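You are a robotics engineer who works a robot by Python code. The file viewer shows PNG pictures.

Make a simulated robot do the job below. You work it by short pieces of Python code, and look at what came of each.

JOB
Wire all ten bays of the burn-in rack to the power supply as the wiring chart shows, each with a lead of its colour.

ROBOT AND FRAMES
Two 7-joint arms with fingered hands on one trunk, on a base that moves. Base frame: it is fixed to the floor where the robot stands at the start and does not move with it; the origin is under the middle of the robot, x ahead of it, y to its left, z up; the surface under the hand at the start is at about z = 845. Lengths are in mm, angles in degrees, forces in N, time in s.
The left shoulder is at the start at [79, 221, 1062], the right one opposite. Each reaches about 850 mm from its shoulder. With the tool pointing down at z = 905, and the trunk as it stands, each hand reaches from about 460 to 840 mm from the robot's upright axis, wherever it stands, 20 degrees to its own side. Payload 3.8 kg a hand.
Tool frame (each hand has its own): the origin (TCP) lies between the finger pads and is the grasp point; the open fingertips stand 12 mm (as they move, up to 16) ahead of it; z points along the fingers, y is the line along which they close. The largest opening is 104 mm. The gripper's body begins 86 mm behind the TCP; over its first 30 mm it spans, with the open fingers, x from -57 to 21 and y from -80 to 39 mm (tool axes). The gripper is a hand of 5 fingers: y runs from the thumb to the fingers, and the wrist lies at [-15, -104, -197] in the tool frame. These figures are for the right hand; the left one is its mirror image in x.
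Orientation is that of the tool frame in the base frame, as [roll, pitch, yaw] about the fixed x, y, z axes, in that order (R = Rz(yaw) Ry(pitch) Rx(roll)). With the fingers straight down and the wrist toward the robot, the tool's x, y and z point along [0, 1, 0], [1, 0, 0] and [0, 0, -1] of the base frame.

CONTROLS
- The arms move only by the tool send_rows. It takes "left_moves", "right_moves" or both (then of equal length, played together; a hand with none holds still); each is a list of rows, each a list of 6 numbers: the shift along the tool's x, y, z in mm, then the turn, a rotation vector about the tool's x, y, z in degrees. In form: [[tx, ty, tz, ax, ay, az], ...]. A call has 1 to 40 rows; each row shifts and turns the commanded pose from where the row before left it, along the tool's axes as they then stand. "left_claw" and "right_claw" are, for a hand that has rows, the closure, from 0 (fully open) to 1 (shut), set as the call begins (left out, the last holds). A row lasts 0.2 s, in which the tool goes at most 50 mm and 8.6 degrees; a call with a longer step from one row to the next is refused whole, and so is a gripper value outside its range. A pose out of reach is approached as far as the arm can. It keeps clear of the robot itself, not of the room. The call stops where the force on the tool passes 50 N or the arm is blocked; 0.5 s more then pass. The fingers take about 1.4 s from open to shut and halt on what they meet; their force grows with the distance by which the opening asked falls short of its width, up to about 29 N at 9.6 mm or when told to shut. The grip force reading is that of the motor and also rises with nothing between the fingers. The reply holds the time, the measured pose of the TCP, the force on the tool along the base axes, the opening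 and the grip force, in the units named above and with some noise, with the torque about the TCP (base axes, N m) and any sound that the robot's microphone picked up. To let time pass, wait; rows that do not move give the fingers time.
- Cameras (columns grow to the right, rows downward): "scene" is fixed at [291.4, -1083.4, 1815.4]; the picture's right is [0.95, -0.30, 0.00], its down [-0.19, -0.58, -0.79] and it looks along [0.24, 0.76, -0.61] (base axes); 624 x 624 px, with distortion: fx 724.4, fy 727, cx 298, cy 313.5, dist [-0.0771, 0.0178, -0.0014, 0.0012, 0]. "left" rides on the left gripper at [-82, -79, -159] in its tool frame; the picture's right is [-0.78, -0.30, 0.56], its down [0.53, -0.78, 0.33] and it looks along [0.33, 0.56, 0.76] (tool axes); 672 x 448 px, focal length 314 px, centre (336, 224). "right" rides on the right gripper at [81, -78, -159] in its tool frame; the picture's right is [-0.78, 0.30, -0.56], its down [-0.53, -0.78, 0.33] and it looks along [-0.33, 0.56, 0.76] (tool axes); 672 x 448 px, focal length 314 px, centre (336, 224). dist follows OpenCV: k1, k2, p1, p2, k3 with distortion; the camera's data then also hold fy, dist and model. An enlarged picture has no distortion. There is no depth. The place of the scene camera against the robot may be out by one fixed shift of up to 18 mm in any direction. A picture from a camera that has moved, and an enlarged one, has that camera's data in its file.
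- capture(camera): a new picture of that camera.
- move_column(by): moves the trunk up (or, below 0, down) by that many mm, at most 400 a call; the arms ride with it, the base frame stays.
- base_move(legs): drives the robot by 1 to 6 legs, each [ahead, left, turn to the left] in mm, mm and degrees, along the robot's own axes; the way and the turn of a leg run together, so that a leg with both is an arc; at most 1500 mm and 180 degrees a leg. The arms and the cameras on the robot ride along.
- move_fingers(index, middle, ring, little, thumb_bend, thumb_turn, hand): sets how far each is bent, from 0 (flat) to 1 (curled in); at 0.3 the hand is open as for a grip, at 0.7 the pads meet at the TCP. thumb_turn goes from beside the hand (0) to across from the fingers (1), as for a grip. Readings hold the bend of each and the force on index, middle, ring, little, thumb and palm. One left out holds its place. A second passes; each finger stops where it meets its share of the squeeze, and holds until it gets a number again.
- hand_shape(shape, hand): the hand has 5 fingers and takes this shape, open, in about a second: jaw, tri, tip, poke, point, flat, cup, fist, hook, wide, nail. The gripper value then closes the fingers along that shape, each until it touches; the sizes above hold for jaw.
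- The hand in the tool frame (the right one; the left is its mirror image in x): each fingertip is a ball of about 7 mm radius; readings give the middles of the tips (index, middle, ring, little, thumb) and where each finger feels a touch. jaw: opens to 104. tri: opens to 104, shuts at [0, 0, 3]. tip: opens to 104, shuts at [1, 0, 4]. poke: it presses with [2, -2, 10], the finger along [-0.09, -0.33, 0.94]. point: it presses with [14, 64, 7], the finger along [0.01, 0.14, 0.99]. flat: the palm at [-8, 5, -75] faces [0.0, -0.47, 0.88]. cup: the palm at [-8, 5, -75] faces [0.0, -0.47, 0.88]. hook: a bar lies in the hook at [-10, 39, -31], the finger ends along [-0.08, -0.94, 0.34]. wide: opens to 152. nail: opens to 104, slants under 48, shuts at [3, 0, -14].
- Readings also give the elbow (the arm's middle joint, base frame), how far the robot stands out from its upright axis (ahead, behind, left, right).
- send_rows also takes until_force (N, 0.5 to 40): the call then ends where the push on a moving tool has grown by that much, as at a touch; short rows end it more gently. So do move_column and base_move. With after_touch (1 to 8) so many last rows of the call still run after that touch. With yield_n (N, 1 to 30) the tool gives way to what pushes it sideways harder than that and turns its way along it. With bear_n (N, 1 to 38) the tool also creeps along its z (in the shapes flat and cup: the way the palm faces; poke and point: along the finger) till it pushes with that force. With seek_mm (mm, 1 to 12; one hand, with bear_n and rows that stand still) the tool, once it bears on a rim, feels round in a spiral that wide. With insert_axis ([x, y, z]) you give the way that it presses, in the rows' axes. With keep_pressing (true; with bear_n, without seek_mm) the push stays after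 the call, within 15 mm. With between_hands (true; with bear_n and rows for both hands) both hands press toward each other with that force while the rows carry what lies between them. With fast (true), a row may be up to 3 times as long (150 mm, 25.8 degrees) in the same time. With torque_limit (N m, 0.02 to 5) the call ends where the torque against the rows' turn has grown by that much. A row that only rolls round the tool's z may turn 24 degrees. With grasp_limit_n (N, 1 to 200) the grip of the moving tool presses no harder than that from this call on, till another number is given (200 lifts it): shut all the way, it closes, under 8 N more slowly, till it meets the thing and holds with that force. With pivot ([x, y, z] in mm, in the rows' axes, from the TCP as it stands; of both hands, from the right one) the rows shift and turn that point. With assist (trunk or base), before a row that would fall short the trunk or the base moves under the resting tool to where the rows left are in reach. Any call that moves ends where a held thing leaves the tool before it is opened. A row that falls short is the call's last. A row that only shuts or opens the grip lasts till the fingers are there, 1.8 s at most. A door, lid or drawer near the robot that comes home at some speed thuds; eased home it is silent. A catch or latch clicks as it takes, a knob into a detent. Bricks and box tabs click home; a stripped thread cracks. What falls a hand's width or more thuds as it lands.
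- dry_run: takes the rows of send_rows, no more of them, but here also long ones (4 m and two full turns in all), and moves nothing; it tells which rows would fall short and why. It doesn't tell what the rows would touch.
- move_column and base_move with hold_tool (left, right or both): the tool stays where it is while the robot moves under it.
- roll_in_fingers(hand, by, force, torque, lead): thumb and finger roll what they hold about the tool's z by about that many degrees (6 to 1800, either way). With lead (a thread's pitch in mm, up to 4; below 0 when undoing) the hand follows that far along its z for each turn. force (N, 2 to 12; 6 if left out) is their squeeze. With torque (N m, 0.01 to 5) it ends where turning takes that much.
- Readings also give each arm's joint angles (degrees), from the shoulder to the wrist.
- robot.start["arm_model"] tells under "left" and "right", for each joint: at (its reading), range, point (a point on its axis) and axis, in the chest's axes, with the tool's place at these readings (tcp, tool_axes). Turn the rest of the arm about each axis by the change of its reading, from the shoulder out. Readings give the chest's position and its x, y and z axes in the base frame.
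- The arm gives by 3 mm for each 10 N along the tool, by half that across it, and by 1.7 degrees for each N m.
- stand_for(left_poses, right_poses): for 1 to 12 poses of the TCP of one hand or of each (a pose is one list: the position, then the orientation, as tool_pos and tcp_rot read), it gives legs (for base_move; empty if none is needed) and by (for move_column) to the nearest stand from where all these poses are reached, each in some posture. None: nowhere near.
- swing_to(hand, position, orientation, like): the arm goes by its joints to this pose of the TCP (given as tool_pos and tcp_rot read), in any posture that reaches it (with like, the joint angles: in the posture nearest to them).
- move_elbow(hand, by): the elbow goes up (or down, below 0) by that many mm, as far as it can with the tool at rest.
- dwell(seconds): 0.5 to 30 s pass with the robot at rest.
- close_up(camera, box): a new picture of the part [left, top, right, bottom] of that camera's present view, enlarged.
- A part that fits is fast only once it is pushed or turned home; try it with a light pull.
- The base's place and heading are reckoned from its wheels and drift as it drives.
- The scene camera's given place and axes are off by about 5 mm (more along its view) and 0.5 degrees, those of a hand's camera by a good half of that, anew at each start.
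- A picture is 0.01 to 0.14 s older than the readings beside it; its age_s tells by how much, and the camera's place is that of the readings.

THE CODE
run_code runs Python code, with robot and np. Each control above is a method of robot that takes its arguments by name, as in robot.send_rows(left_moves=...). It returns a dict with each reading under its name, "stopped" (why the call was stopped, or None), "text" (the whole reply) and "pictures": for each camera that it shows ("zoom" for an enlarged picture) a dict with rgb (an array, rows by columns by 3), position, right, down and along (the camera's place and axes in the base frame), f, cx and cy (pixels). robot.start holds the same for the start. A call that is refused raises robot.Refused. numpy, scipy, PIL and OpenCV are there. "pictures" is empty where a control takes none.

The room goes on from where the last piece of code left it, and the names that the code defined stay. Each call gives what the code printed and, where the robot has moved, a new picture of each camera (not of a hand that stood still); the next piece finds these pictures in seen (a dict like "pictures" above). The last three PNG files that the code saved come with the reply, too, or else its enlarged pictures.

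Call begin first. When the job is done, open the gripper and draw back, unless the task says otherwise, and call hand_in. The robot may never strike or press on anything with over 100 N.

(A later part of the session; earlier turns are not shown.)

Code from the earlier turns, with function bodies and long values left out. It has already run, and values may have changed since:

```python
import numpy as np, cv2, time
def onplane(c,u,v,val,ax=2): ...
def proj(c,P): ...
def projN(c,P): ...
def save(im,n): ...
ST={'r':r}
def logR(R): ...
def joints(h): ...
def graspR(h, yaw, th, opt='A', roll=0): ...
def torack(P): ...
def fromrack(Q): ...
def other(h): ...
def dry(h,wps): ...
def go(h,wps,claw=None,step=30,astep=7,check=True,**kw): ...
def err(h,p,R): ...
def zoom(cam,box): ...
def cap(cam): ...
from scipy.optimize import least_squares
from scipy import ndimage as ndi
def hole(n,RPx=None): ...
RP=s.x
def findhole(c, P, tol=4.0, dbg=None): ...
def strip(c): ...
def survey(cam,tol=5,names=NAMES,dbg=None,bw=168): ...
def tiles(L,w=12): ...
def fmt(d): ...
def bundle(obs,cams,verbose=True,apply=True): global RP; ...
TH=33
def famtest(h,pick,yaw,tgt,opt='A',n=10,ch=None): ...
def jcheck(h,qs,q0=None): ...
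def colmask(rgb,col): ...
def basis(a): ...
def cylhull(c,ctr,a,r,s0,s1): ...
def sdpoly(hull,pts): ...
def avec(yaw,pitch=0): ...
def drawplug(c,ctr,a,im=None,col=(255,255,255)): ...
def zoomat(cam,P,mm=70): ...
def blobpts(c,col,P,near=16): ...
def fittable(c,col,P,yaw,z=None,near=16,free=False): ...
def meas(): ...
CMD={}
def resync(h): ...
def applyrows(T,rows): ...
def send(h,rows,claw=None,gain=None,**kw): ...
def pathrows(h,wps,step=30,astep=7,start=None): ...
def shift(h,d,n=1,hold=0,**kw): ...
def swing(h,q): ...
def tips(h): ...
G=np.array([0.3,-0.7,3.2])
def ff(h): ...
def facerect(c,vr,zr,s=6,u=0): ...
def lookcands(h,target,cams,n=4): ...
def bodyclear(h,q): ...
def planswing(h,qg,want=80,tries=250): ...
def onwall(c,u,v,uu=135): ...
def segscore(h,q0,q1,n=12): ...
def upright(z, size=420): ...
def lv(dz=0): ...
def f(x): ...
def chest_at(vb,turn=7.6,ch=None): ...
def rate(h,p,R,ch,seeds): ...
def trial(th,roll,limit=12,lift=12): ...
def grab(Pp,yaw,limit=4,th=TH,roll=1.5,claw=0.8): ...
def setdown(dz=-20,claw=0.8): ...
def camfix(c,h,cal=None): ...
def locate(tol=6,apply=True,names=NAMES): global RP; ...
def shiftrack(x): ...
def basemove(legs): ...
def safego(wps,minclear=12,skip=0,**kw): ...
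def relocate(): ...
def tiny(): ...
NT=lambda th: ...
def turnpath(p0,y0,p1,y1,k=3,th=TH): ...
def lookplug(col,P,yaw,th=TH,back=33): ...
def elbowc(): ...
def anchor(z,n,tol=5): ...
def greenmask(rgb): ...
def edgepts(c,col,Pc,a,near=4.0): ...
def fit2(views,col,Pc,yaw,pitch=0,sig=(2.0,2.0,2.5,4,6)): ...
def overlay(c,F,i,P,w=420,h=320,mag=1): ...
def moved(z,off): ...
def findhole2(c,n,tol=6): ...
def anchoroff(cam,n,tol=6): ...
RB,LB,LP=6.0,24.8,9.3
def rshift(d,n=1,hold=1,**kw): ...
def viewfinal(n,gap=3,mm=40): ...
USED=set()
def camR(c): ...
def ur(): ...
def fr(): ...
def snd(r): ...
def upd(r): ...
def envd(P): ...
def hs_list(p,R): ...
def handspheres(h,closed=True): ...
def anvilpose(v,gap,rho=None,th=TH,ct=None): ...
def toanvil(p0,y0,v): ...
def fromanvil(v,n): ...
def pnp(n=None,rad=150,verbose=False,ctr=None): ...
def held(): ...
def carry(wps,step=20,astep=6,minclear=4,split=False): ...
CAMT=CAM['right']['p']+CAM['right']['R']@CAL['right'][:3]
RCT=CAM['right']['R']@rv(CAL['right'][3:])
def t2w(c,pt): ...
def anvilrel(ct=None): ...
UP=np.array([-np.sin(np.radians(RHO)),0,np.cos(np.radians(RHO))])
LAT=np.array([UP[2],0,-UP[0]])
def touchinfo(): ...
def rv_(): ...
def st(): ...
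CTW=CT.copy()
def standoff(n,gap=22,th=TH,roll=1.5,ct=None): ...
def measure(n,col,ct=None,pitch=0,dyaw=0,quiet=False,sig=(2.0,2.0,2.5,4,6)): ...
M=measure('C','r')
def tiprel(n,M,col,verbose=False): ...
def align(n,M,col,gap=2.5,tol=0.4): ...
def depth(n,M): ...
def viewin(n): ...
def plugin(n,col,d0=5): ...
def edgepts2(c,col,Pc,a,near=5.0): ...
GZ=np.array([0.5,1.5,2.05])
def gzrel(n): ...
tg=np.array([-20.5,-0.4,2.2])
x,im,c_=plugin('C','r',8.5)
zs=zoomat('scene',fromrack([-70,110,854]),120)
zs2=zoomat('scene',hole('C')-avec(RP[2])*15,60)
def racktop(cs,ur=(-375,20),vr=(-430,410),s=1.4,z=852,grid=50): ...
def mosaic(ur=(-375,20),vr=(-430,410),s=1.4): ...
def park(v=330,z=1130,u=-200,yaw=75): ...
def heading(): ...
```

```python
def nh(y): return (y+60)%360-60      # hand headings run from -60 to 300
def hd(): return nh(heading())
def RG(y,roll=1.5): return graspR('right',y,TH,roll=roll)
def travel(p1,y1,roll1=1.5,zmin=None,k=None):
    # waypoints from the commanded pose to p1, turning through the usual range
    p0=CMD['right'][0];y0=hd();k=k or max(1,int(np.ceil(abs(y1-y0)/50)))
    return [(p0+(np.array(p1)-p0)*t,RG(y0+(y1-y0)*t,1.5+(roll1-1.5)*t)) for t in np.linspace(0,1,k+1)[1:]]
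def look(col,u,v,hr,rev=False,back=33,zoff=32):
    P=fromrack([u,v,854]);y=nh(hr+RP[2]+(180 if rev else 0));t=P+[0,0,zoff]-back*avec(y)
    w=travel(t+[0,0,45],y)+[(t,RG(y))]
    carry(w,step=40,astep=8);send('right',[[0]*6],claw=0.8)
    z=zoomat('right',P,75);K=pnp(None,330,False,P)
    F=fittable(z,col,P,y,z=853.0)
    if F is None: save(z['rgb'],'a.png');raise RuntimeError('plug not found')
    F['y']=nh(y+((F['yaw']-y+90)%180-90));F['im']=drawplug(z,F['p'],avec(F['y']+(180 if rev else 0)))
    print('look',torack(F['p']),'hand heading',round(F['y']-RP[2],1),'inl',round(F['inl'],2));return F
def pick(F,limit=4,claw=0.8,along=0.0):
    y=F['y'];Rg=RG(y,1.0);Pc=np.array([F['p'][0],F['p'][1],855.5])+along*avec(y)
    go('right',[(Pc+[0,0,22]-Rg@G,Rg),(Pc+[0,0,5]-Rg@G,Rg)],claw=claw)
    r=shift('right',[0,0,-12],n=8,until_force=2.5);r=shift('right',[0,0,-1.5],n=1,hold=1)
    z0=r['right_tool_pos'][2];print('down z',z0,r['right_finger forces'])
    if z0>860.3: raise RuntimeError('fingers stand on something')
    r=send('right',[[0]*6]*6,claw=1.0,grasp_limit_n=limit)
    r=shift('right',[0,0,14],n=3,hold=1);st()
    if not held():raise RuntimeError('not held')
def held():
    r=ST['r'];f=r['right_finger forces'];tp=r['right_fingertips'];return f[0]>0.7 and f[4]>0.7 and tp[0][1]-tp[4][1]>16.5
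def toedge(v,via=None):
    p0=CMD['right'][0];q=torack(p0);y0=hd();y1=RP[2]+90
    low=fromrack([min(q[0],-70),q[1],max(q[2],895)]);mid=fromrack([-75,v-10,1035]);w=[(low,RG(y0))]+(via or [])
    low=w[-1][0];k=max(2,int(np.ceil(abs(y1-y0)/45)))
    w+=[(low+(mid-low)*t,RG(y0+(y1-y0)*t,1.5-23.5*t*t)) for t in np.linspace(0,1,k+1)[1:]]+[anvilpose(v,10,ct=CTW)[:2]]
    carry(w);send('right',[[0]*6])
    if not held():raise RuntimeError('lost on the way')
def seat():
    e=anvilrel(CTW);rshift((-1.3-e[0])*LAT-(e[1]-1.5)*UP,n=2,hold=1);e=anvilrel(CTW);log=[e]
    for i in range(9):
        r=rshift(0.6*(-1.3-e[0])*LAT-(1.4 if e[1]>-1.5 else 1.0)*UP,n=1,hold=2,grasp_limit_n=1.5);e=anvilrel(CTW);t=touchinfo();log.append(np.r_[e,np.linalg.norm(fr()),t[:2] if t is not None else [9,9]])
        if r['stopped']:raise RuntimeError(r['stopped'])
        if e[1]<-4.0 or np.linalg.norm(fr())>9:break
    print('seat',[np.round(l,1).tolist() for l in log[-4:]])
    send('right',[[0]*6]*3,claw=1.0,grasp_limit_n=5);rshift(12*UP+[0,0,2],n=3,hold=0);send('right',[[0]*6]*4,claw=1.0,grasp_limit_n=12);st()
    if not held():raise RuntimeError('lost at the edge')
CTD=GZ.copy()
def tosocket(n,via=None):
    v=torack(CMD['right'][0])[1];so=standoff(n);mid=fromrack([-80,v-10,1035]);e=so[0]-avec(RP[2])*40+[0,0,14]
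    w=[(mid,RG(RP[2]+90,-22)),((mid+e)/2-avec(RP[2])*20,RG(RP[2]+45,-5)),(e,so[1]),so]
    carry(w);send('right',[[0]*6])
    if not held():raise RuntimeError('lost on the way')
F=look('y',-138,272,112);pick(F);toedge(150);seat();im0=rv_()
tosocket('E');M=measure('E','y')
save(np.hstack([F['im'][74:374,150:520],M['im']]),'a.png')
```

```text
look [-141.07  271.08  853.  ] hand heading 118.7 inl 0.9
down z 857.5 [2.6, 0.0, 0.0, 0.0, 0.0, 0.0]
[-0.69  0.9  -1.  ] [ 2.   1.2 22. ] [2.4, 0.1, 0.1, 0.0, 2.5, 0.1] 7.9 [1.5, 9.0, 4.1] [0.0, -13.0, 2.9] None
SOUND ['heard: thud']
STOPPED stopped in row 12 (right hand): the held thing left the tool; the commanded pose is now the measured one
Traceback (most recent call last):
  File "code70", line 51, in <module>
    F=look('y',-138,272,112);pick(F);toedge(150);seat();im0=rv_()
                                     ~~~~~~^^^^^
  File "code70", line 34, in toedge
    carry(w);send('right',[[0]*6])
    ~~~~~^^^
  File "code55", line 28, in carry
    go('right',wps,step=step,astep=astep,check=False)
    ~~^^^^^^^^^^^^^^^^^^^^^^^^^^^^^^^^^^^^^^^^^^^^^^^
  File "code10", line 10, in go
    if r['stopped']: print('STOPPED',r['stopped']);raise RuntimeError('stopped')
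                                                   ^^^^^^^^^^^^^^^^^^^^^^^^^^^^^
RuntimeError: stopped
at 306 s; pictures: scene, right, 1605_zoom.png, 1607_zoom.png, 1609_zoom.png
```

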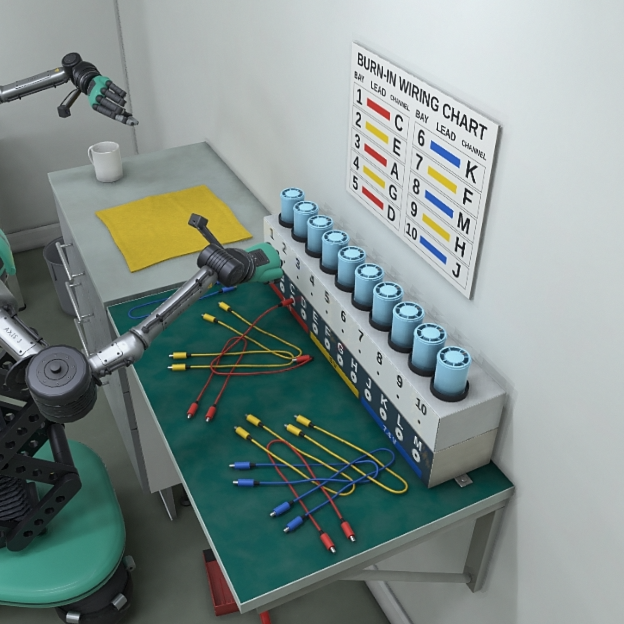

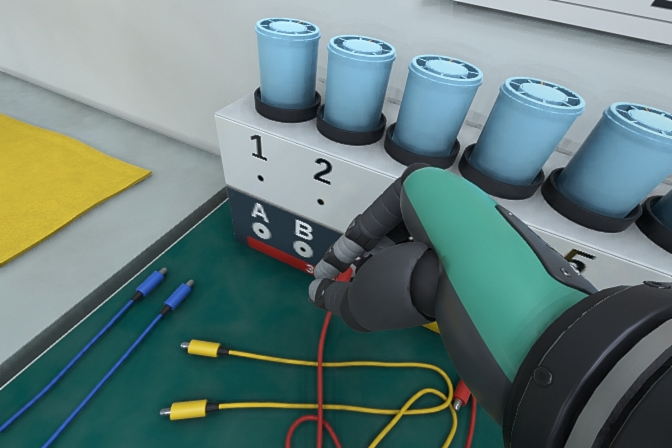

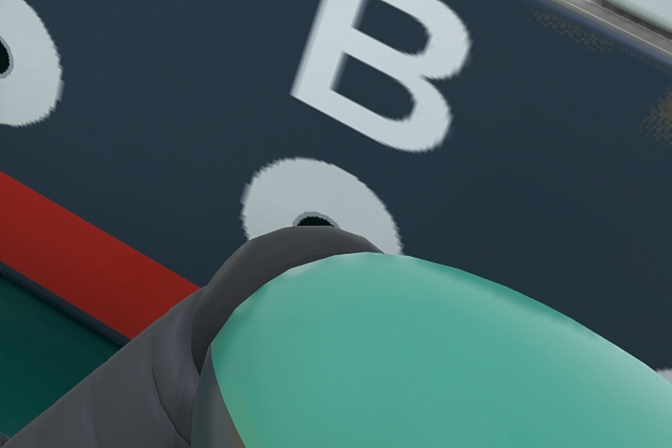

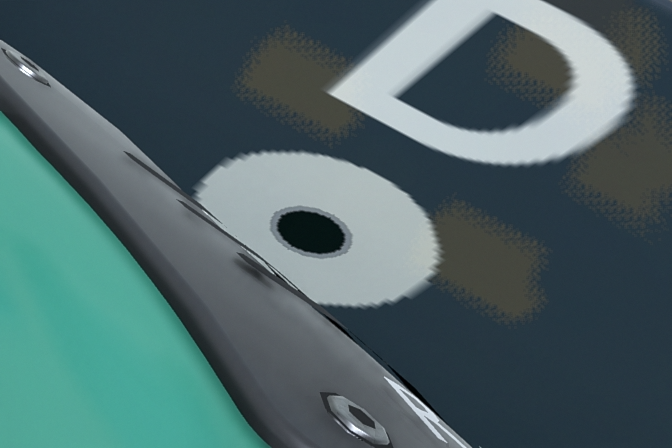

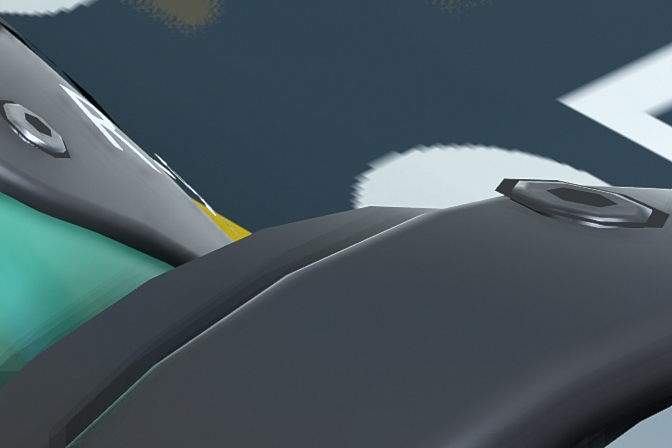

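```python
send('right',[[0]*6]*2,claw=0.8)
c=camfix(cap('right'),'right')
def pix(u,v,z=854,cam=None): return torack(onplane(cam or c,u,v,z))
pa,pb=pix(203,349),pix(183,347);print(pa,np.degrees(np.arctan2(*(pb-pa)[[1,0]])),pix(188,409),pix(235,406,850),pix(290,406,850))
def findcable(col,P,y,half=16,wid=12):
    z=zoomat('right',P,70);s=6;a=avec(y);b=np.cross([0,0,1.],a)
    A,B=np.meshgrid(np.arange(-half,half,1/s),np.arange(wid,-wid,-1/s));W=P+A[...,None]*a+B[...,None]*b
    u,v=projN(z,W);im=cv2.remap(np.ascontiguousarray(z['rgb']),u,v,cv2.INTER_LINEAR);m=colmask(im,col);pts=[]
    for j in range(0,m.shape[1],2):
        lab,k=ndi.label(ndi.binary_closing(m[:,j],np.ones(4)))
        cand=[B[lab==i,j].mean() for i in range(1,k+1) if 2.2<(lab==i).sum()/s<5.2]
        if cand:pts.append((A[0,j],min(cand,key=abs)))
    if len(pts)<25:return None,None,im
    pts=np.array(pts);x=least_squares(lambda x:pts[:,1]-x[0]-x[1]*pts[:,0],[np.median(pts[:,1]),0],loss='cauchy',f_scale=0.4).x
    cv2.line(im,(0,int((wid-x[0]+x[1]*half)*s)),(im.shape[1],int((wid-x[0]-x[1]*half)*s)),(255,255,255),1)
    # where the cable lies against the camera's own place, so that reading noise drops out
    return P+x[0]*b-z['position'],y+np.degrees(np.arctan(x[1])),im
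def cableseat(col,u,v,hr,limit=12):
    P=fromrack([u,v,849.3]);y=nh(hr+RP[2])
    if abs(y-hd())>abs(nh(y+180)-hd()):y=nh(y+180)
    w=travel(P+[0,0,19]-36*avec(y)-RG(y,1.0)@CTW,y,1.0);carry(w,step=15,astep=5);send('right',[[0]*6])
    if not held():raise RuntimeError('lost on the way')
    d,y2,im=findcable(col,P,y)
    if d is None: save(im,'a.png');raise RuntimeError('cable not found')
    p,R=CMD['right'];campos=p+R@CAMT;Pw=campos+d;Rg=RG(y2,1.0);print('cable',torack(Pw),round(y2-RP[2],1))
    tgt=np.r_[Pw[:2],0]-np.r_[(Rg@CTW)[:2],0];tgt[2]=866.5
    go('right',[(np.r_[tgt[:2],p[2]],Rg),(tgt,Rg)],step=12,astep=5,check=False)
    r=shift('right',[0,0,-9],n=6,until_force=1.5);zc=r['right_tool_pos'][2];log=[(zc,round(fr()[2],1))]
    for i in range(5):
        r=shift('right',[0,0,-1.6],n=1,hold=2,grasp_limit_n=1.5);t=touchinfo();log.append((r['right_tool_pos'][2],round(fr()[2],1),None if t is None else t.tolist()))
        if r['stopped']:break
        if fr()[2]>7:break
    print(log);im2=rv_()
    send('right',[[0]*6]*3,claw=1.0,grasp_limit_n=5);shift('right',[0,0,14],n=3);send('right',[[0]*6]*4,claw=1.0,grasp_limit_n=limit);st()
    if not held():raise RuntimeError('lost at seating')
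    return np.hstack([cv2.resize(im,(400,300)),im2,rv_()])
F=look('y',pa[0],pa[1],np.degrees(np.arctan2(*(pb-pa)[[1,0]])));pick(F);im0=rv_()
c0,c1=pix(235,406,850),pix(290,406,850);cm=c0*0.45+c1*0.55
im=cableseat('y',cm[0],cm[1],np.degrees(np.arctan2(*(c0-c1)[[1,0]])))
save(np.hstack([im0,im]),'a.png')
```

```text
[-127.05  277.52  854.  ] 112.09756014418026 [-170.67  254.15  854.  ] [-151.33  223.26  850.  ] [-130.5   182.25  850.  ]
look [-125.51  277.69  853.  ] hand heading 109.6 inl 0.87
down z 856.2 [1.4, 0.1, 0.0, 0.1, 1.0, 0.0]
[0.23 0.17 0.5 ] [ 1.7  2.3 21.5] [3.1, 0.0, 0.0, 0.0, 3.5, 0.0] 5.0 [0.9, 9.0, 4.4] [0.0, -12.5, 2.7] None
cable [-138.38  200.53  847.32] 115.4
[(860.5, np.float64(0.1)), (859.4, np.float64(0.0), [1.7, 2.8, 20.1]), (858.1, np.float64(0.7), [1.9, 1.7, 20.1]), (857.7, np.float64(3.8), [2.6, 4.6, 20.1]), (857.6, np.float64(5.9), [3.7, 4.9, 20.1]), (856.4, np.float64(7.2), [4.7, 5.7, 20.1])]
[ 0.02 -0.12  0.08] [ 1.6  2.2 20.7] [5.7, 0.0, 0.0, 0.0, 5.7, 0.0] 1.7 [0.3, 8.2, 4.6] [-0.9, -12.5, 3.8] None
at 327 s; pictures: scene, right, a.png
```

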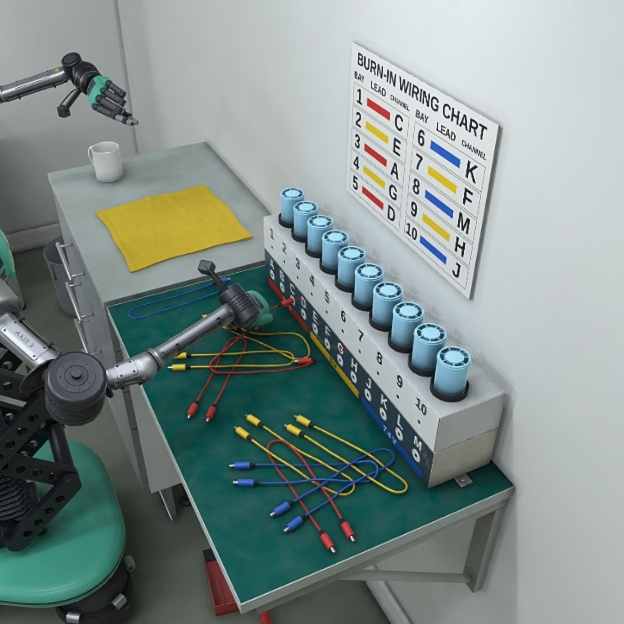

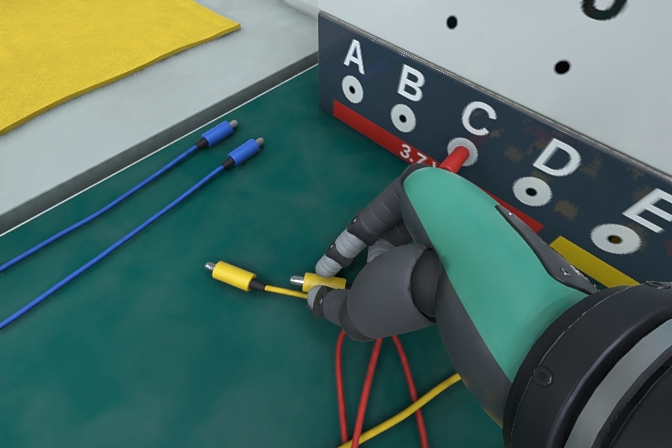

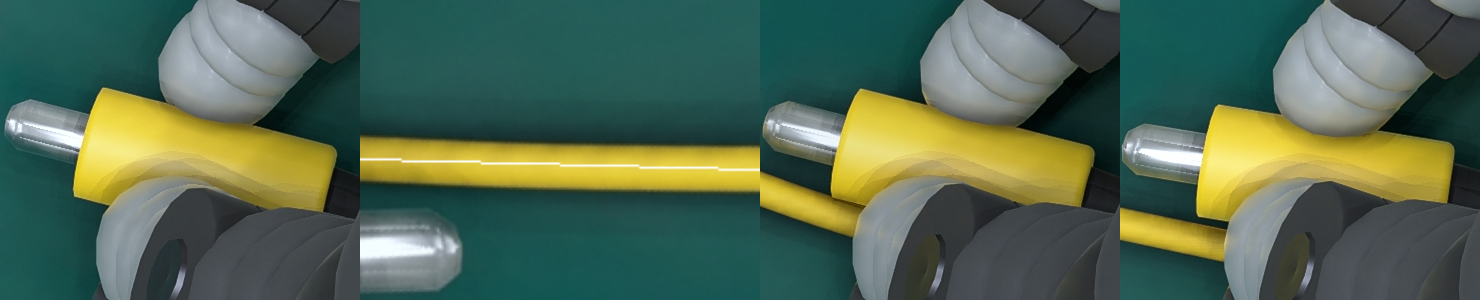

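```python
def cableseat(col,u,v,hr,cross=45,limit=12,behind=2.5):
    P=fromrack([u,v,850.5]);yc=hr+RP[2];y=nh(yc+cross)
    w=travel(P+[0,0,18]-42*avec(y)-RG(y,1.0)@CTW,y,1.0);carry(w,step=15,astep=5);send('right',[[0]*6])
    if not held():raise RuntimeError('lost on the way')
    d,y2,im=findcable(col,P,yc,half=12)
    if d is None: save(im,'a.png');raise RuntimeError('cable not found')
    p,R=CMD['right'];campos=p+R@CAMT;Pw=campos+d;Rg=R;print('cable',torack(Pw),round(y2-RP[2],1))
    tgt=np.r_[Pw[:2],0]-np.r_[(Rg@CTW)[:2],0]+behind*avec(y);tgt[2]=866.5
    go('right',[(np.r_[tgt[:2],p[2]],Rg),(tgt,Rg)],step=12,astep=5,check=False)
    r=shift('right',[0,0,-9],n=6,until_force=1.5);zc=r['right_tool_pos'][2];log=[(zc,round(fr()[2],1))];im1=rv_()
    for i in range(6):
        r=shift('right',[0,0,-1.6],n=1,hold=2,grasp_limit_n=1.5);t=touchinfo();log.append((r['right_tool_pos'][2],round(float(fr()[2]),1),None if t is None else t.tolist()))
        if r['stopped']:break
        if fr()[2]>6.5:break
    print(log);im2=rv_()
    send('right',[[0]*6]*3,claw=1.0,grasp_limit_n=5);shift('right',[0,0,14],n=3);send('right',[[0]*6]*4,claw=1.0,grasp_limit_n=limit);st()
    if not held():raise RuntimeError('lost at seating')
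    return np.hstack([cv2.resize(im,(200,300)),im1,im2,rv_()])
send('right',[[0]*6],grasp_limit_n=4)
im=cableseat('y',-146,210,116,cross=40)
save(im,'a.png')
```

```text
{'err': 0.0, 'clear': -15, 'marg': 17, 'armarm': 478, 'jump': 14, 'q': array([ 78.,  25., -52.,  29., 102., -98., -54.])} every row is in reach
right fingertips at the last pose, as now bent (base frame): [[558.0, 107.0, 871.0], [595.0, 90.0, 914.0], [612.0, 82.0, 912.0], [624.0, 77.0, 909.0], [557.0, 95.0, 871.0]]
Traceback (most recent call last):
  File "code72", line 21, in <module>
    im=cableseat('y',-146,210,116,cross=40)
  File "code72", line 4, in cableseat
    w=travel(P+[0,0,18]-42*avec(y)-RG(y,1.0)@CTW,y,1.0);carry(w,step=15,astep=5);send('right',[[0]*6])
                                                        ~~~~~^^^^^^^^^^^^^^^^^^^
  File "code55", line 27, in carry
    if 'every row is in reach' not in d or s['clear']<minclear or s['armarm']<30: print(s,d[:400]);raise RuntimeError('unsafe')
                                                                                                   ^^^^^^^^^^^^^^^^^^^^^^^^^^^^
RuntimeError: unsafe
at 328 s; pictures: scene
```

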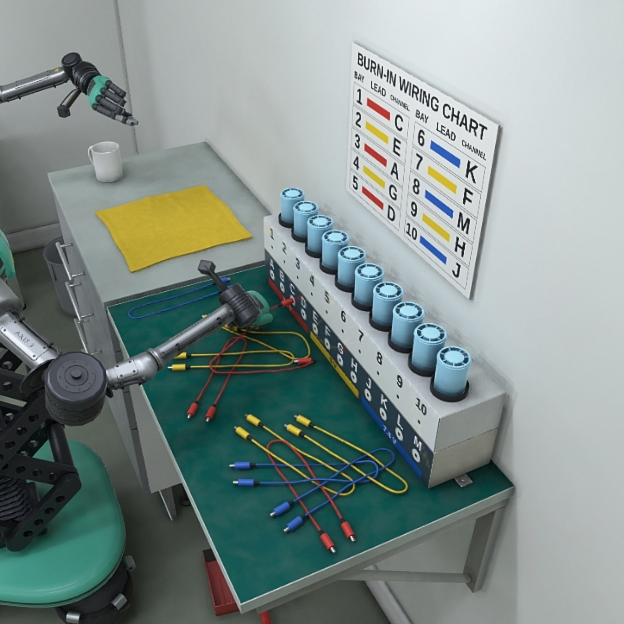

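```python
im=cableseat('y',-146,212,116,cross=-38)
save(im,'a.png')
```

```text
Traceback (most recent call last):
  File "code73", line 2, in <module>
    im=cableseat('y',-146,212,116,cross=-38)
  File "code72", line 5, in cableseat
    if not held():raise RuntimeError('lost on the way')
                  ^^^^^^^^^^^^^^^^^^^^^^^^^^^^^^^^^^^^^
RuntimeError: lost on the way
at 331 s; pictures: scene, right
```

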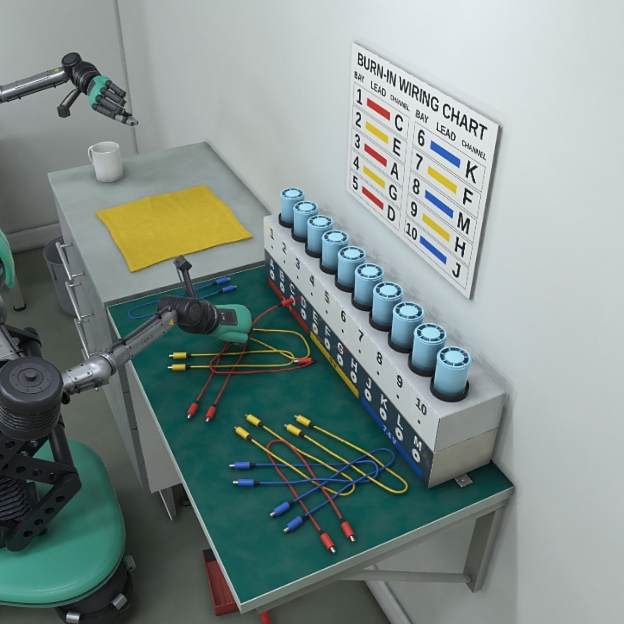

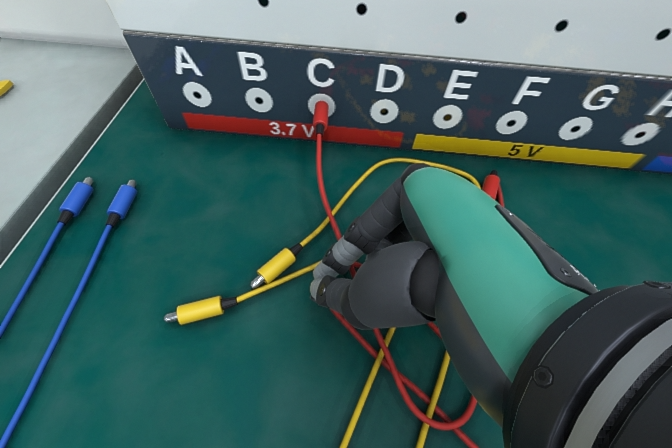

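```python
send('right',[[0]*6]*2,claw=0.8)
c=camfix(cap('right'),'right');pa,pb=pix(277,265),pix(255,284);hr=np.degrees(np.arctan2(*(pb-pa)[[1,0]]));print(pa,hr)
THC={'v':TH}
def RG(y,roll=1.5,th=None): return graspR('right',y,TH if th is None else th,roll=roll)
def angles(R=None):
    # heading, tilt and roll of a commanded orientation
    R=CMD['right'][1] if R is None else R;yv=R[:,1];y0=np.degrees(np.arctan2(yv[1],yv[0]))+90
    s=least_squares(lambda x:logR(graspR('right',x[0],x[1],roll=x[2]).T@R),[y0,20,0]);return nh(s.x[0]),s.x[1],s.x[2]
def travel(p1,y1,roll1=1.5,th1=None,k=None):
    p0=CMD['right'][0];y0,t0,r0=angles();th1=TH if th1 is None else th1;k=k or max(1,int(np.ceil(abs(y1-y0)/45)))
    return [(p0+(np.array(p1)-p0)*t,RG(y0+(y1-y0)*t,r0+(roll1-r0)*t,t0+(th1-t0)*t)) for t in np.linspace(0,1,k+1)[1:]]
def hd(): return angles()[0]
def look(col,u,v,hr,rev=False,th=0,back=None,zoff=32):
    back=(30 if th>15 else 8) if back is None else back
    P=fromrack([u,v,854]);y=nh(hr+RP[2]+(180 if rev else 0));t=P+[0,0,zoff]-back*avec(y)
    w=travel(t+[0,0,45],y,1.0,th)+[(t,RG(y,1.0,th))]
    if CMD['right'][0][2]<900: w=[(CMD['right'][0]+[0,0,35],CMD['right'][1])]+w
    carry(w,step=40,astep=8);send('right',[[0]*6],claw=0.8)
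    z=zoomat('right',P,75)
    F=fittable(z,col,P,y,z=853.0)
    if F is None: save(z['rgb'],'a.png');raise RuntimeError('plug not found')
    F['y']=nh(y+((F['yaw']-y+90)%180-90));F['im']=drawplug(z,F['p'],avec(F['y']+(180 if rev else 0)));F['th']=th
    # use the plug's place relative to the camera, so that reading noise drops out
    F['p']=F['p']+np.r_[0.5*(CMD['right'][0]+CMD['right'][1]@CAMT-z['position'])[:2],0]
    print('look',torack(F['p']),'hand heading',round(F['y']-RP[2],1),'inl',round(F['inl'],2));return F
F=look('y',pa[0],pa[1],hr,th=0);save(F['im'],'a.png');print(joints('right'))
```

```text
[-137.49  205.26  854.  ] 142.70197604497037
look [-137.56  208.12  853.  ] hand heading 141.8 inl 0.8
[ 58.7  54.8 -48.9  97.1  82.4 -65.5 -22.5]
at 337 s; pictures: scene, right, a.png
```

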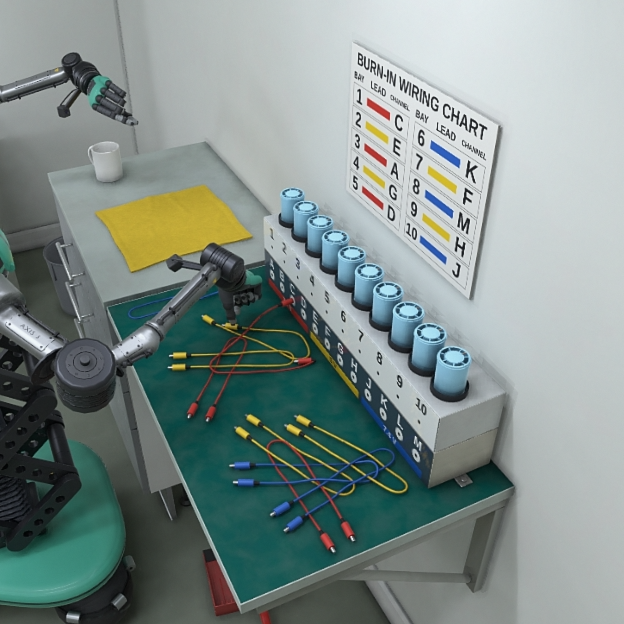

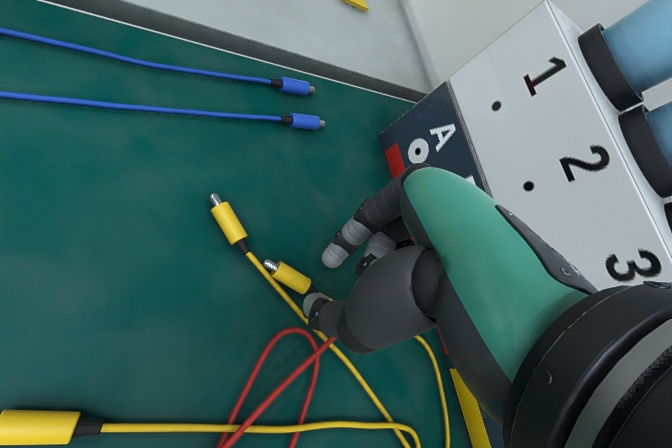

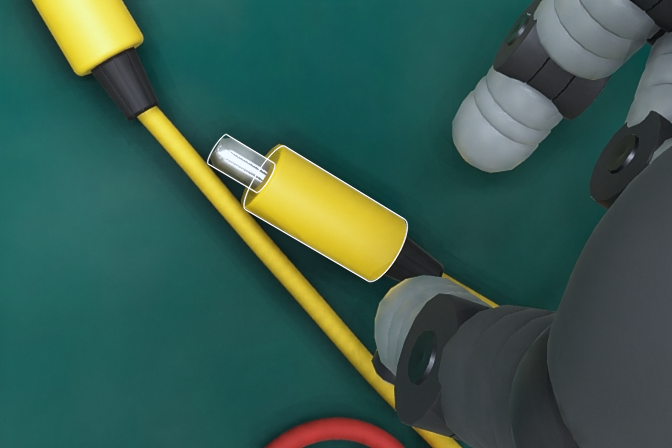

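```python
def touchinfo(th=None):
    r=ST['r'];t=r.get('right_touch')
    if not t or t[0] is None or t[4] is None:return None
    tp=np.array(r['right_fingertips']);n=NT(THC['v'] if th is None else th)
    return np.round([(np.array(t[0])-tp[0])@n,(np.array(t[4])-tp[4])@n,tp[0][1]-tp[4][1]],1)
def pick(F,limit=5,claw=0.8,along=0.0,roll=0.5):
    y=F['y'];th=F['th'];THC['v']=th;Rg=RG(y,roll,th);Pc=np.array([F['p'][0],F['p'][1],855.5 if th>15 else 854.5])+along*avec(y)
    go('right',[(Pc+[0,0,22]-Rg@G,Rg),(Pc+[0,0,5]-Rg@G,Rg)],claw=claw)
    r=shift('right',[0,0,-12],n=8,until_force=2.5);r=shift('right',[0,0,-1.5],n=1,hold=1)
    z0=r['right_tool_pos'][2];print('down z',z0,r['right_finger forces'],r.get('right_touch'))
    if z0>860.3: raise RuntimeError('fingers stand on something')
    r=send('right',[[0]*6]*6,claw=1.0,grasp_limit_n=limit)
    r=shift('right',[0,0,14],n=3,hold=1);st()
    if not held():raise RuntimeError('not held')
pick(F,claw=0.77);L=[rv_()]
send('right',[[0]*6]*5,claw=1.0,grasp_limit_n=10);st();L.append(rv_())
upd(robot.dwell(seconds=8));st();L.append(rv_())
save(np.hstack(L),'a.png')
```

```text
down z 858.3 [3.0, 0.0, 0.0, 0.0, 0.0, 0.0] [[3.7, 20.3, 12.4], None, None, None, None]
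[-0.15 -0.38 -0.2 ] [ 0.9  1.5 21.7] [6.2, 0.1, 0.0, 0.0, 6.6, 0.0] 0.0 [0.6, 10.3, 5.5] [0.4, -11.4, 3.7] None
[-0.3  -0.04 -0.04] [ 1.9  3.3 20.3] [10.4, 0.0, 0.0, 0.1, 10.3, 0.0] 0.0 [1.2, 8.8, 5.1] [-1.6, -11.5, 3.2] None
[0.05 0.03 0.03] None [0.1, 0.1, 0.0, 0.0, 0.0, 0.0] 0.3 [2.1, 4.0, 3.8] [1.6, -6.4, 1.7] None
at 353 s; pictures: scene, right, a.png
```

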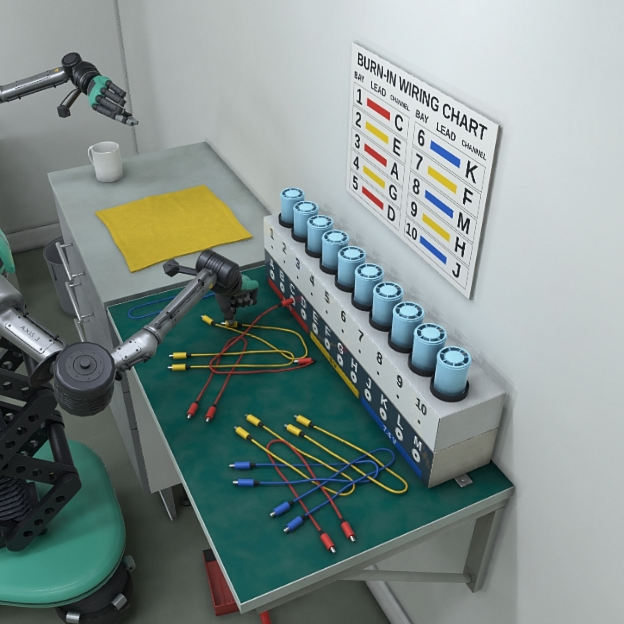

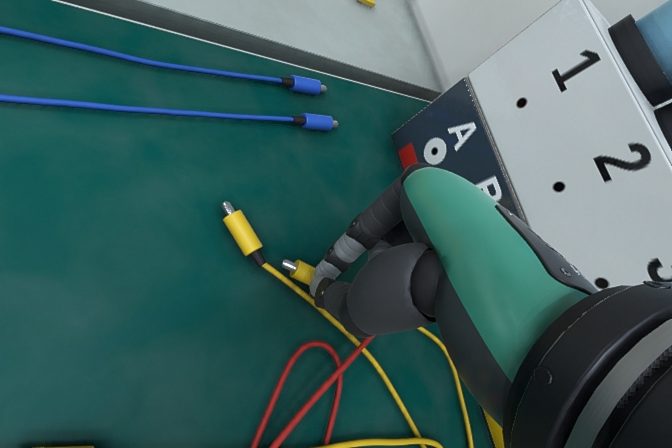

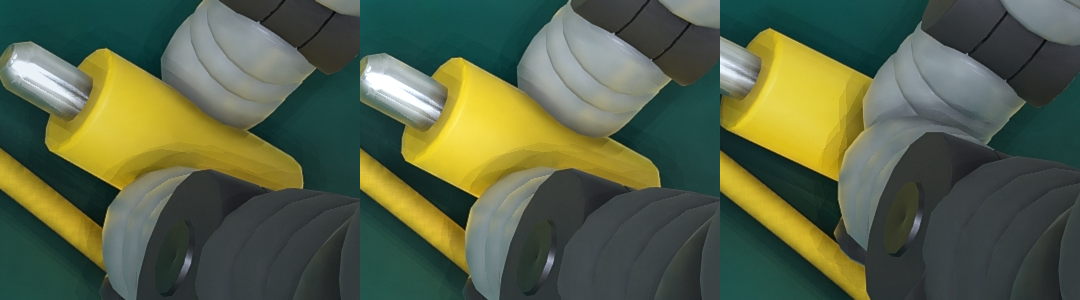

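```python
send('right',[[0]*6]*2,claw=0.8);shift('right',[0,0,45],n=2)
c=camfix(cap('right'),'right')
im=racktop([c],(-260,-40),(100,380),3,851,20);save(im,'a.png')
for hr_,u_,v_ in ((142,-137,208),(105,-170,255)):
    print(hs_list(fromrack([u_,v_,857]),RG(hr_+RP[2])))
```

```text
[-1, 0, 17, 17, 35, 67, 56, 37, 5, 10, 16, 8, 41, 63, 47, 55, 58, 49, 143]
[-1, 0, 17, 17, 35, 67, 56, 37, 5, 10, 16, 8, 41, 63, 47, 62, 92, 114, 172]
at 355 s; pictures: scene, right, a.png
```

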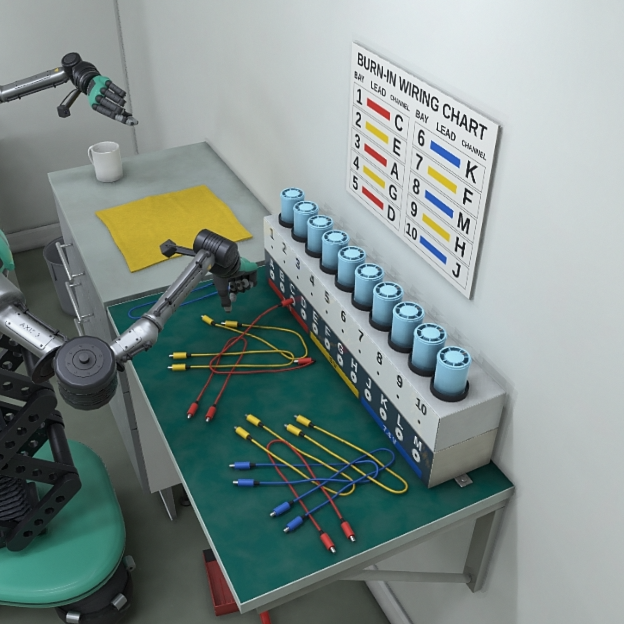

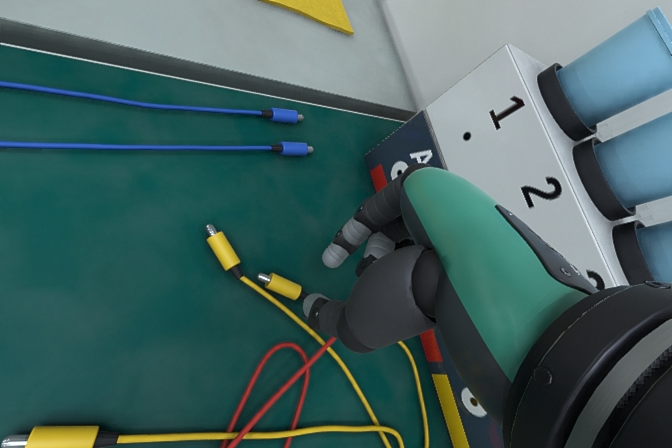

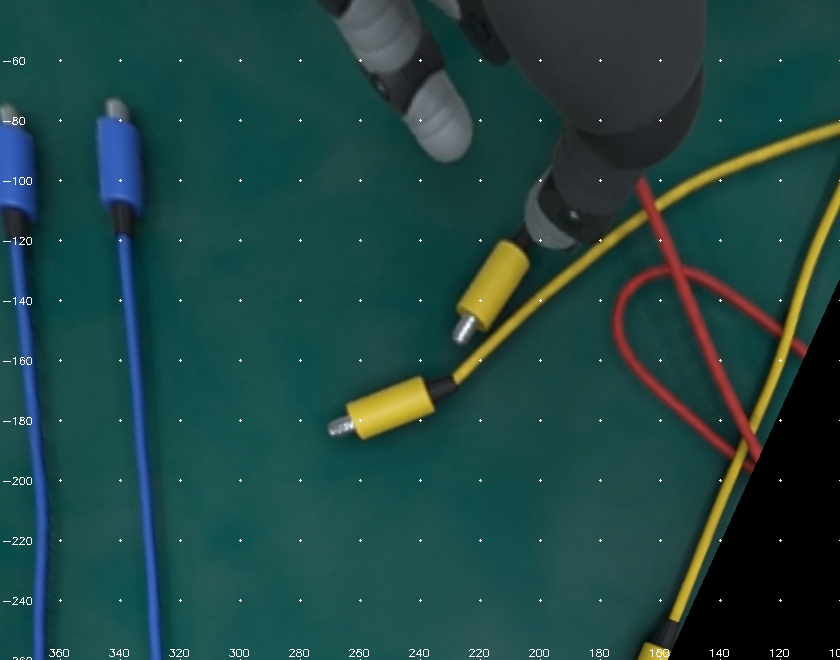

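```python
def pick(F,limit=3.5,claw=0.8,along=0.0,roll=0.5):
    y=F['y'];th=F['th'];THC['v']=th;Rg=RG(y,roll,th);Pc=np.array([F['p'][0],F['p'][1],855.5 if th>15 else 854.5])+along*avec(y)
    go('right',[(Pc+[0,0,22]-Rg@G,Rg),(Pc+[0,0,5]-Rg@G,Rg)],claw=claw)
    r=shift('right',[0,0,-12],n=8,until_force=2.5);r=shift('right',[0,0,-1.5],n=1,hold=1)
    z0=r['right_tool_pos'][2];print('down z',z0,r['right_finger forces'])
    if z0>860.3: raise RuntimeError('fingers stand on something')
    r=send('right',[[0]*6]*4,claw=1.0,grasp_limit_n=limit)
    r=shift('right',[0,0,12],n=3,hold=0);st()
    if not held():raise RuntimeError('not held')
F=look('y',-175,250,110,th=33);pick(F)
im=cableseat('b',-190,333,3,cross=125,limit=8,behind=3)
save(im,'a.png')
```

```text
look [-175.45  247.92  853.  ] hand heading 111.5 inl 0.96
down z 857.6 [0.0, 0.0, 0.1, 0.0, 3.0, 0.0]
[-1.05  0.45 -0.2 ] [ 1.3  1.1 20.6] [3.4, 0.0, 0.0, 0.1, 3.5, 0.0] 3.9 [1.3, 9.8, 4.0] [-0.1, -10.8, 3.9] None
cable [-189.43  333.5   851.28] 5.1
[(860.0, np.float64(-0.5)), (859.8, 2.6, [2.4, 2.4, 21.7]), (857.8, 3.5, [2.1, 1.4, 20.5]), (856.3, 4.4, [2.8, 0.3, 21.7]), (856.3, 6.1, [3.4, 0.5, 21.7]), (856.1, 9.7, [7.8, 2.7, 22.2])]
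[ 0.07 -0.51 -0.18] [ 0.9  0.4 22.5] [4.0, 0.1, 0.1, 0.1, 4.2, 0.0] 3.9 [1.1, 11.4, 5.0] [-0.5, -11.1, 3.3] None
at 377 s; pictures: scene, right, a.png
```

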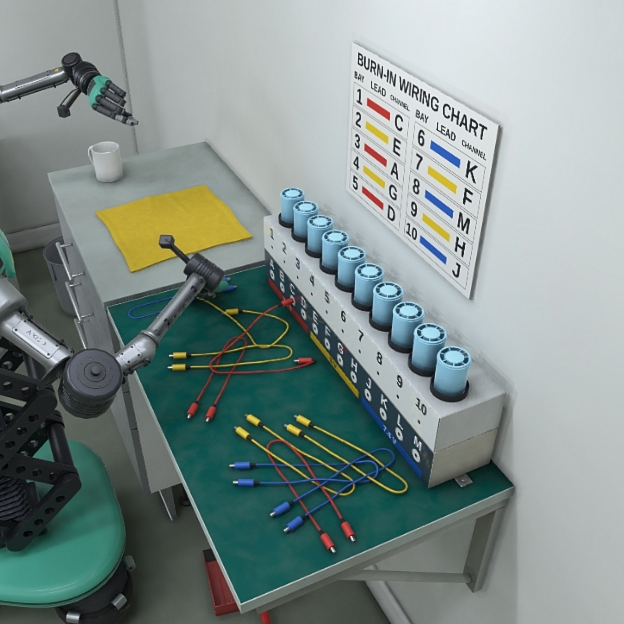

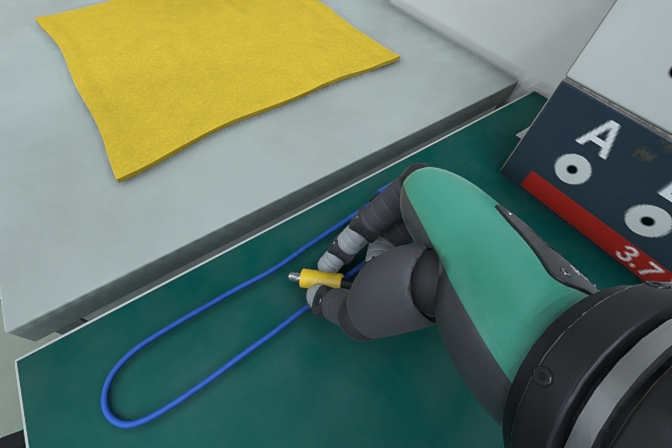

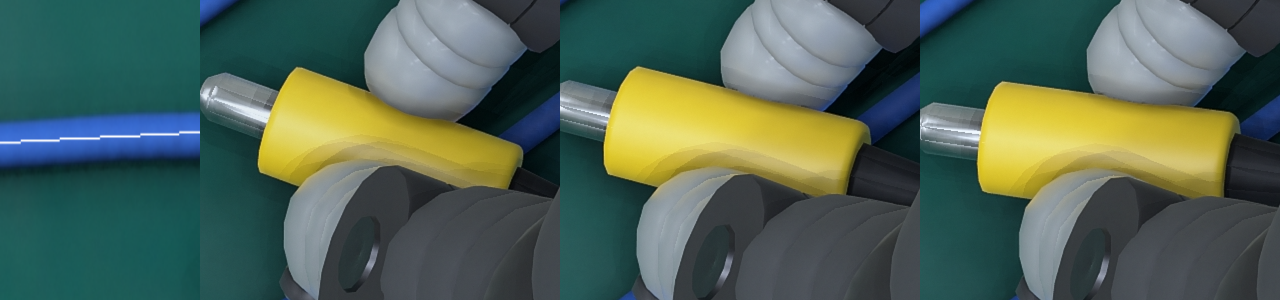

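```python
HOLD=dict(ct=GZ.copy(),th=33.,yw=0.)
def a_tool(th,yw=0):
    t=np.radians(th);y=np.radians(yw);return np.array([np.cos(t)*np.cos(y),-np.sin(y),np.sin(t)*np.cos(y)])
def inhand(col,th0=42,show=True):
    c0=camfix(cap('right'),'right');z=zoomat('right',t2w(c0,GZ+[6,0,4]),50);Rt=camR(z)@RCT.T
    best=None
    for thi in (th0-14,th0,th0+14):
        x0=np.r_[GZ,th0,0];x=np.r_[GZ,thi,0]
        for near,fs in ((5,1.0),(1.5,0.3)):
            pts,sc=edgepts3(z,col,t2w(z,x[:3]),Rt@a_tool(x[3],x[4]),near)
            def f(x):
                d=(sdpoly(cylhull(z,t2w(z,x[:3]),Rt@a_tool(x[3],x[4]),RB+0.05,-LB/2-0.1,LB/2+0.1),pts)+0.5)/sc
                return np.r_[np.sign(d)*np.sqrt(np.log1p((d/fs)**2))*fs/0.2*np.sqrt(1/sc),(x-x0)/[2,1.2,2,15,2.5]]
            s=least_squares(f,x);x=s.x
        score=s.cost-0.05*len(pts)
        if best is None or score<best[0]:best=(score,x,pts,sc)
    _,x,pts,sc=best;HOLD.update(ct=x[:3],th=x[3],yw=x[4]);print('in hand',x,len(pts))
    Fk=dict(c=t2w(z,x[:3]),a=Rt@a_tool(x[3],x[4]),E=[(pts,sc)]);return overlay(z,Fk,0,Fk['c']+4*Fk['a'],400,300)
def edgepts3(c,col,Pc,a,near):
    # outline of the plug body, without the parts where a finger covers it
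    sc=c['f']/((Pc-c['position'])@c['along']);rgb=cv2.GaussianBlur(np.ascontiguousarray(c['rgb']),(0,0),0.7)
    m=colmask(rgb,col).astype(np.uint8);m=cv2.morphologyEx(m,cv2.MORPH_CLOSE,np.ones((3,3),np.uint8));k=int(4.2*sc)|1
    mo=cv2.morphologyEx(m,cv2.MORPH_OPEN,cv2.getStructuringElement(cv2.MORPH_ELLIPSE,(k,k)));n,lab=cv2.connectedComponents(mo)
    hull=cylhull(c,Pc,a,RB,-LB/2,LB/2);inside=np.zeros_like(m);cv2.fillConvexPoly(inside,np.round(hull).astype(np.int32),1)
    cnt=np.bincount(lab[inside>0],minlength=n);cnt[0]=0
    if cnt.max()==0:return np.zeros((0,2)),sc
    mm=m&cv2.dilate((lab==cnt.argmax()).astype(np.uint8),np.ones((int(1.6*sc)|1,)*2,np.uint8))
    cs,_=cv2.findContours(mm,cv2.RETR_EXTERNAL,cv2.CHAIN_APPROX_NONE);pts=max(cs,key=len)[:,0]
    ch=cv2.convexHull(pts)[:,0].astype(float);pts=pts.astype(float)
    pts=pts[sdpoly(ch,pts)>-0.25*sc]
    return pts[np.abs(sdpoly(hull,pts))/sc<near],sc
def standoff(n,gap=22,roll=1.5):
    Rg=RG(RP[2]-HOLD['yw'],roll,float(np.clip(HOLD['th'],31,56)));a=Rg@a_tool(HOLD['th'],HOLD['yw'])
    return hole(n)-avec(RP[2])*gap-a*(LP+LB/2)-Rg@HOLD['ct'],Rg
def measure(n,col,quiet=False):
    K=pnp(n,verbose=False);o2=anchoroff('scene',n);ct=HOLD['ct']
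    c0=camfix(cap('right'),'right');Pc=t2w(c0,ct);zr=zoomat('right',Pc+avec(RP[2])*8,50)
    if K:zr=K['app'](zr)
    Pc=t2w(zr,ct);zs=moved(zoomat('scene',Pc+avec(RP[2])*20,70),o2);Rt=camR(zr)@RCT.T;a0=Rt@a_tool(HOLD['th'],HOLD['yw'])
    F=fit2([zr,zs],col,Pc,np.degrees(np.arctan2(a0[1],a0[0])),np.degrees(np.arcsin(a0[2])),(2,2,2.5,4,7));F['views']=(zr,zs);F['K']=K
    F['tip_c']=camR(zr).T@(F['tip']-zr['position']);F['a_c']=camR(zr).T@F['a']
    F['ct']=CAMT+RCT@camR(zr).T@(F['c']-zr['position']);at=Rt.T@F['a']
    HOLD.update(ct=F['ct'],th=np.degrees(np.arctan2(at[2],at[0])),yw=-np.degrees(np.arcsin(at[1])))
    F['rel']=torack(F['tip'])-torack(hole(n))
    F['im']=np.hstack([overlay(zr,F,0,F['c']+F['a']*8,440,300),overlay(zs,F,1,F['tip'],360,300,2.5)])
    if not quiet:print(n,'tip rel',F['rel'],'yaw',round(F['yaw']-RP[2],1),'pitch',round(F['pitch'],1),'sd',F['sd'],'n',F['n'],'pnp',K and K['ks'],'scene',o2 is not None,'hold',HOLD['ct'],round(HOLD['th'],1))
    return F
def tosocket(n,via=(),zc=915):
    so=standoff(n);p0=CMD['right'][0];y0,t0,r0=angles();y1,t1,r1=angles(so[1]);e=so[0]-avec(RP[2])*45;e[2]=max(e[2]+12,zc)
    pts=[np.r_[p0[:2],max(p0[2],min(zc,905))]]+[fromrack(v) for v in via]+[e]
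    L=np.r_[0,np.cumsum([np.linalg.norm(b-a) for a,b in zip(pts,pts[1:])])];w=[(pts[0],CMD['right'][1])]
    k=max(2,int(np.ceil(abs(y1-y0)/40)))
    for s_ in sorted(set(np.round(np.r_[L[1:],np.linspace(0,L[-1],k+1)[1:]],3))):
        t=s_/L[-1];w.append((np.array([np.interp(s_,L,[p[i] for p in pts]) for i in range(3)]),RG(y0+(y1-y0)*t,r0+(r1-r0)*t,t0+(t1-t0)*t)))
    carry(w+[so]);send('right',[[0]*6]);st()
    if not held():raise RuntimeError('lost on the way')
im=inhand('y');THC['v']=HOLD['th']
tosocket('E',via=[(-150,190,915)]);im2=inhand('y',HOLD['th']);M=measure('E','y')
save(np.hstack([im,M['im']]),'a.png')
```

```text
in hand [ 0.52  1.88  5.39 42.01  4.99] 367
[ 0.    0.11 -0.5 ] [ 1.5 -0.3 22.5] [4.4, 0.0, 0.0, 0.0, 4.5, 0.0] 4.7 [0.3, 10.5, 3.7] [-0.6, -12.0, 4.0] None
in hand [ 0.9   1.21  4.24 47.02  2.43] 340
E tip rel [-19.47  -0.73  -0.28] yaw -0.5 pitch -1.7 sd [0.07 0.07 0.15 0.53 1.02] n [257, 62] pnp ['3', '4', '5', '6', 'D', 'E', 'F', 'G'] scene True hold [0.28 2.03 6.09] 43.3
at 388 s; pictures: scene, right, a.png
```

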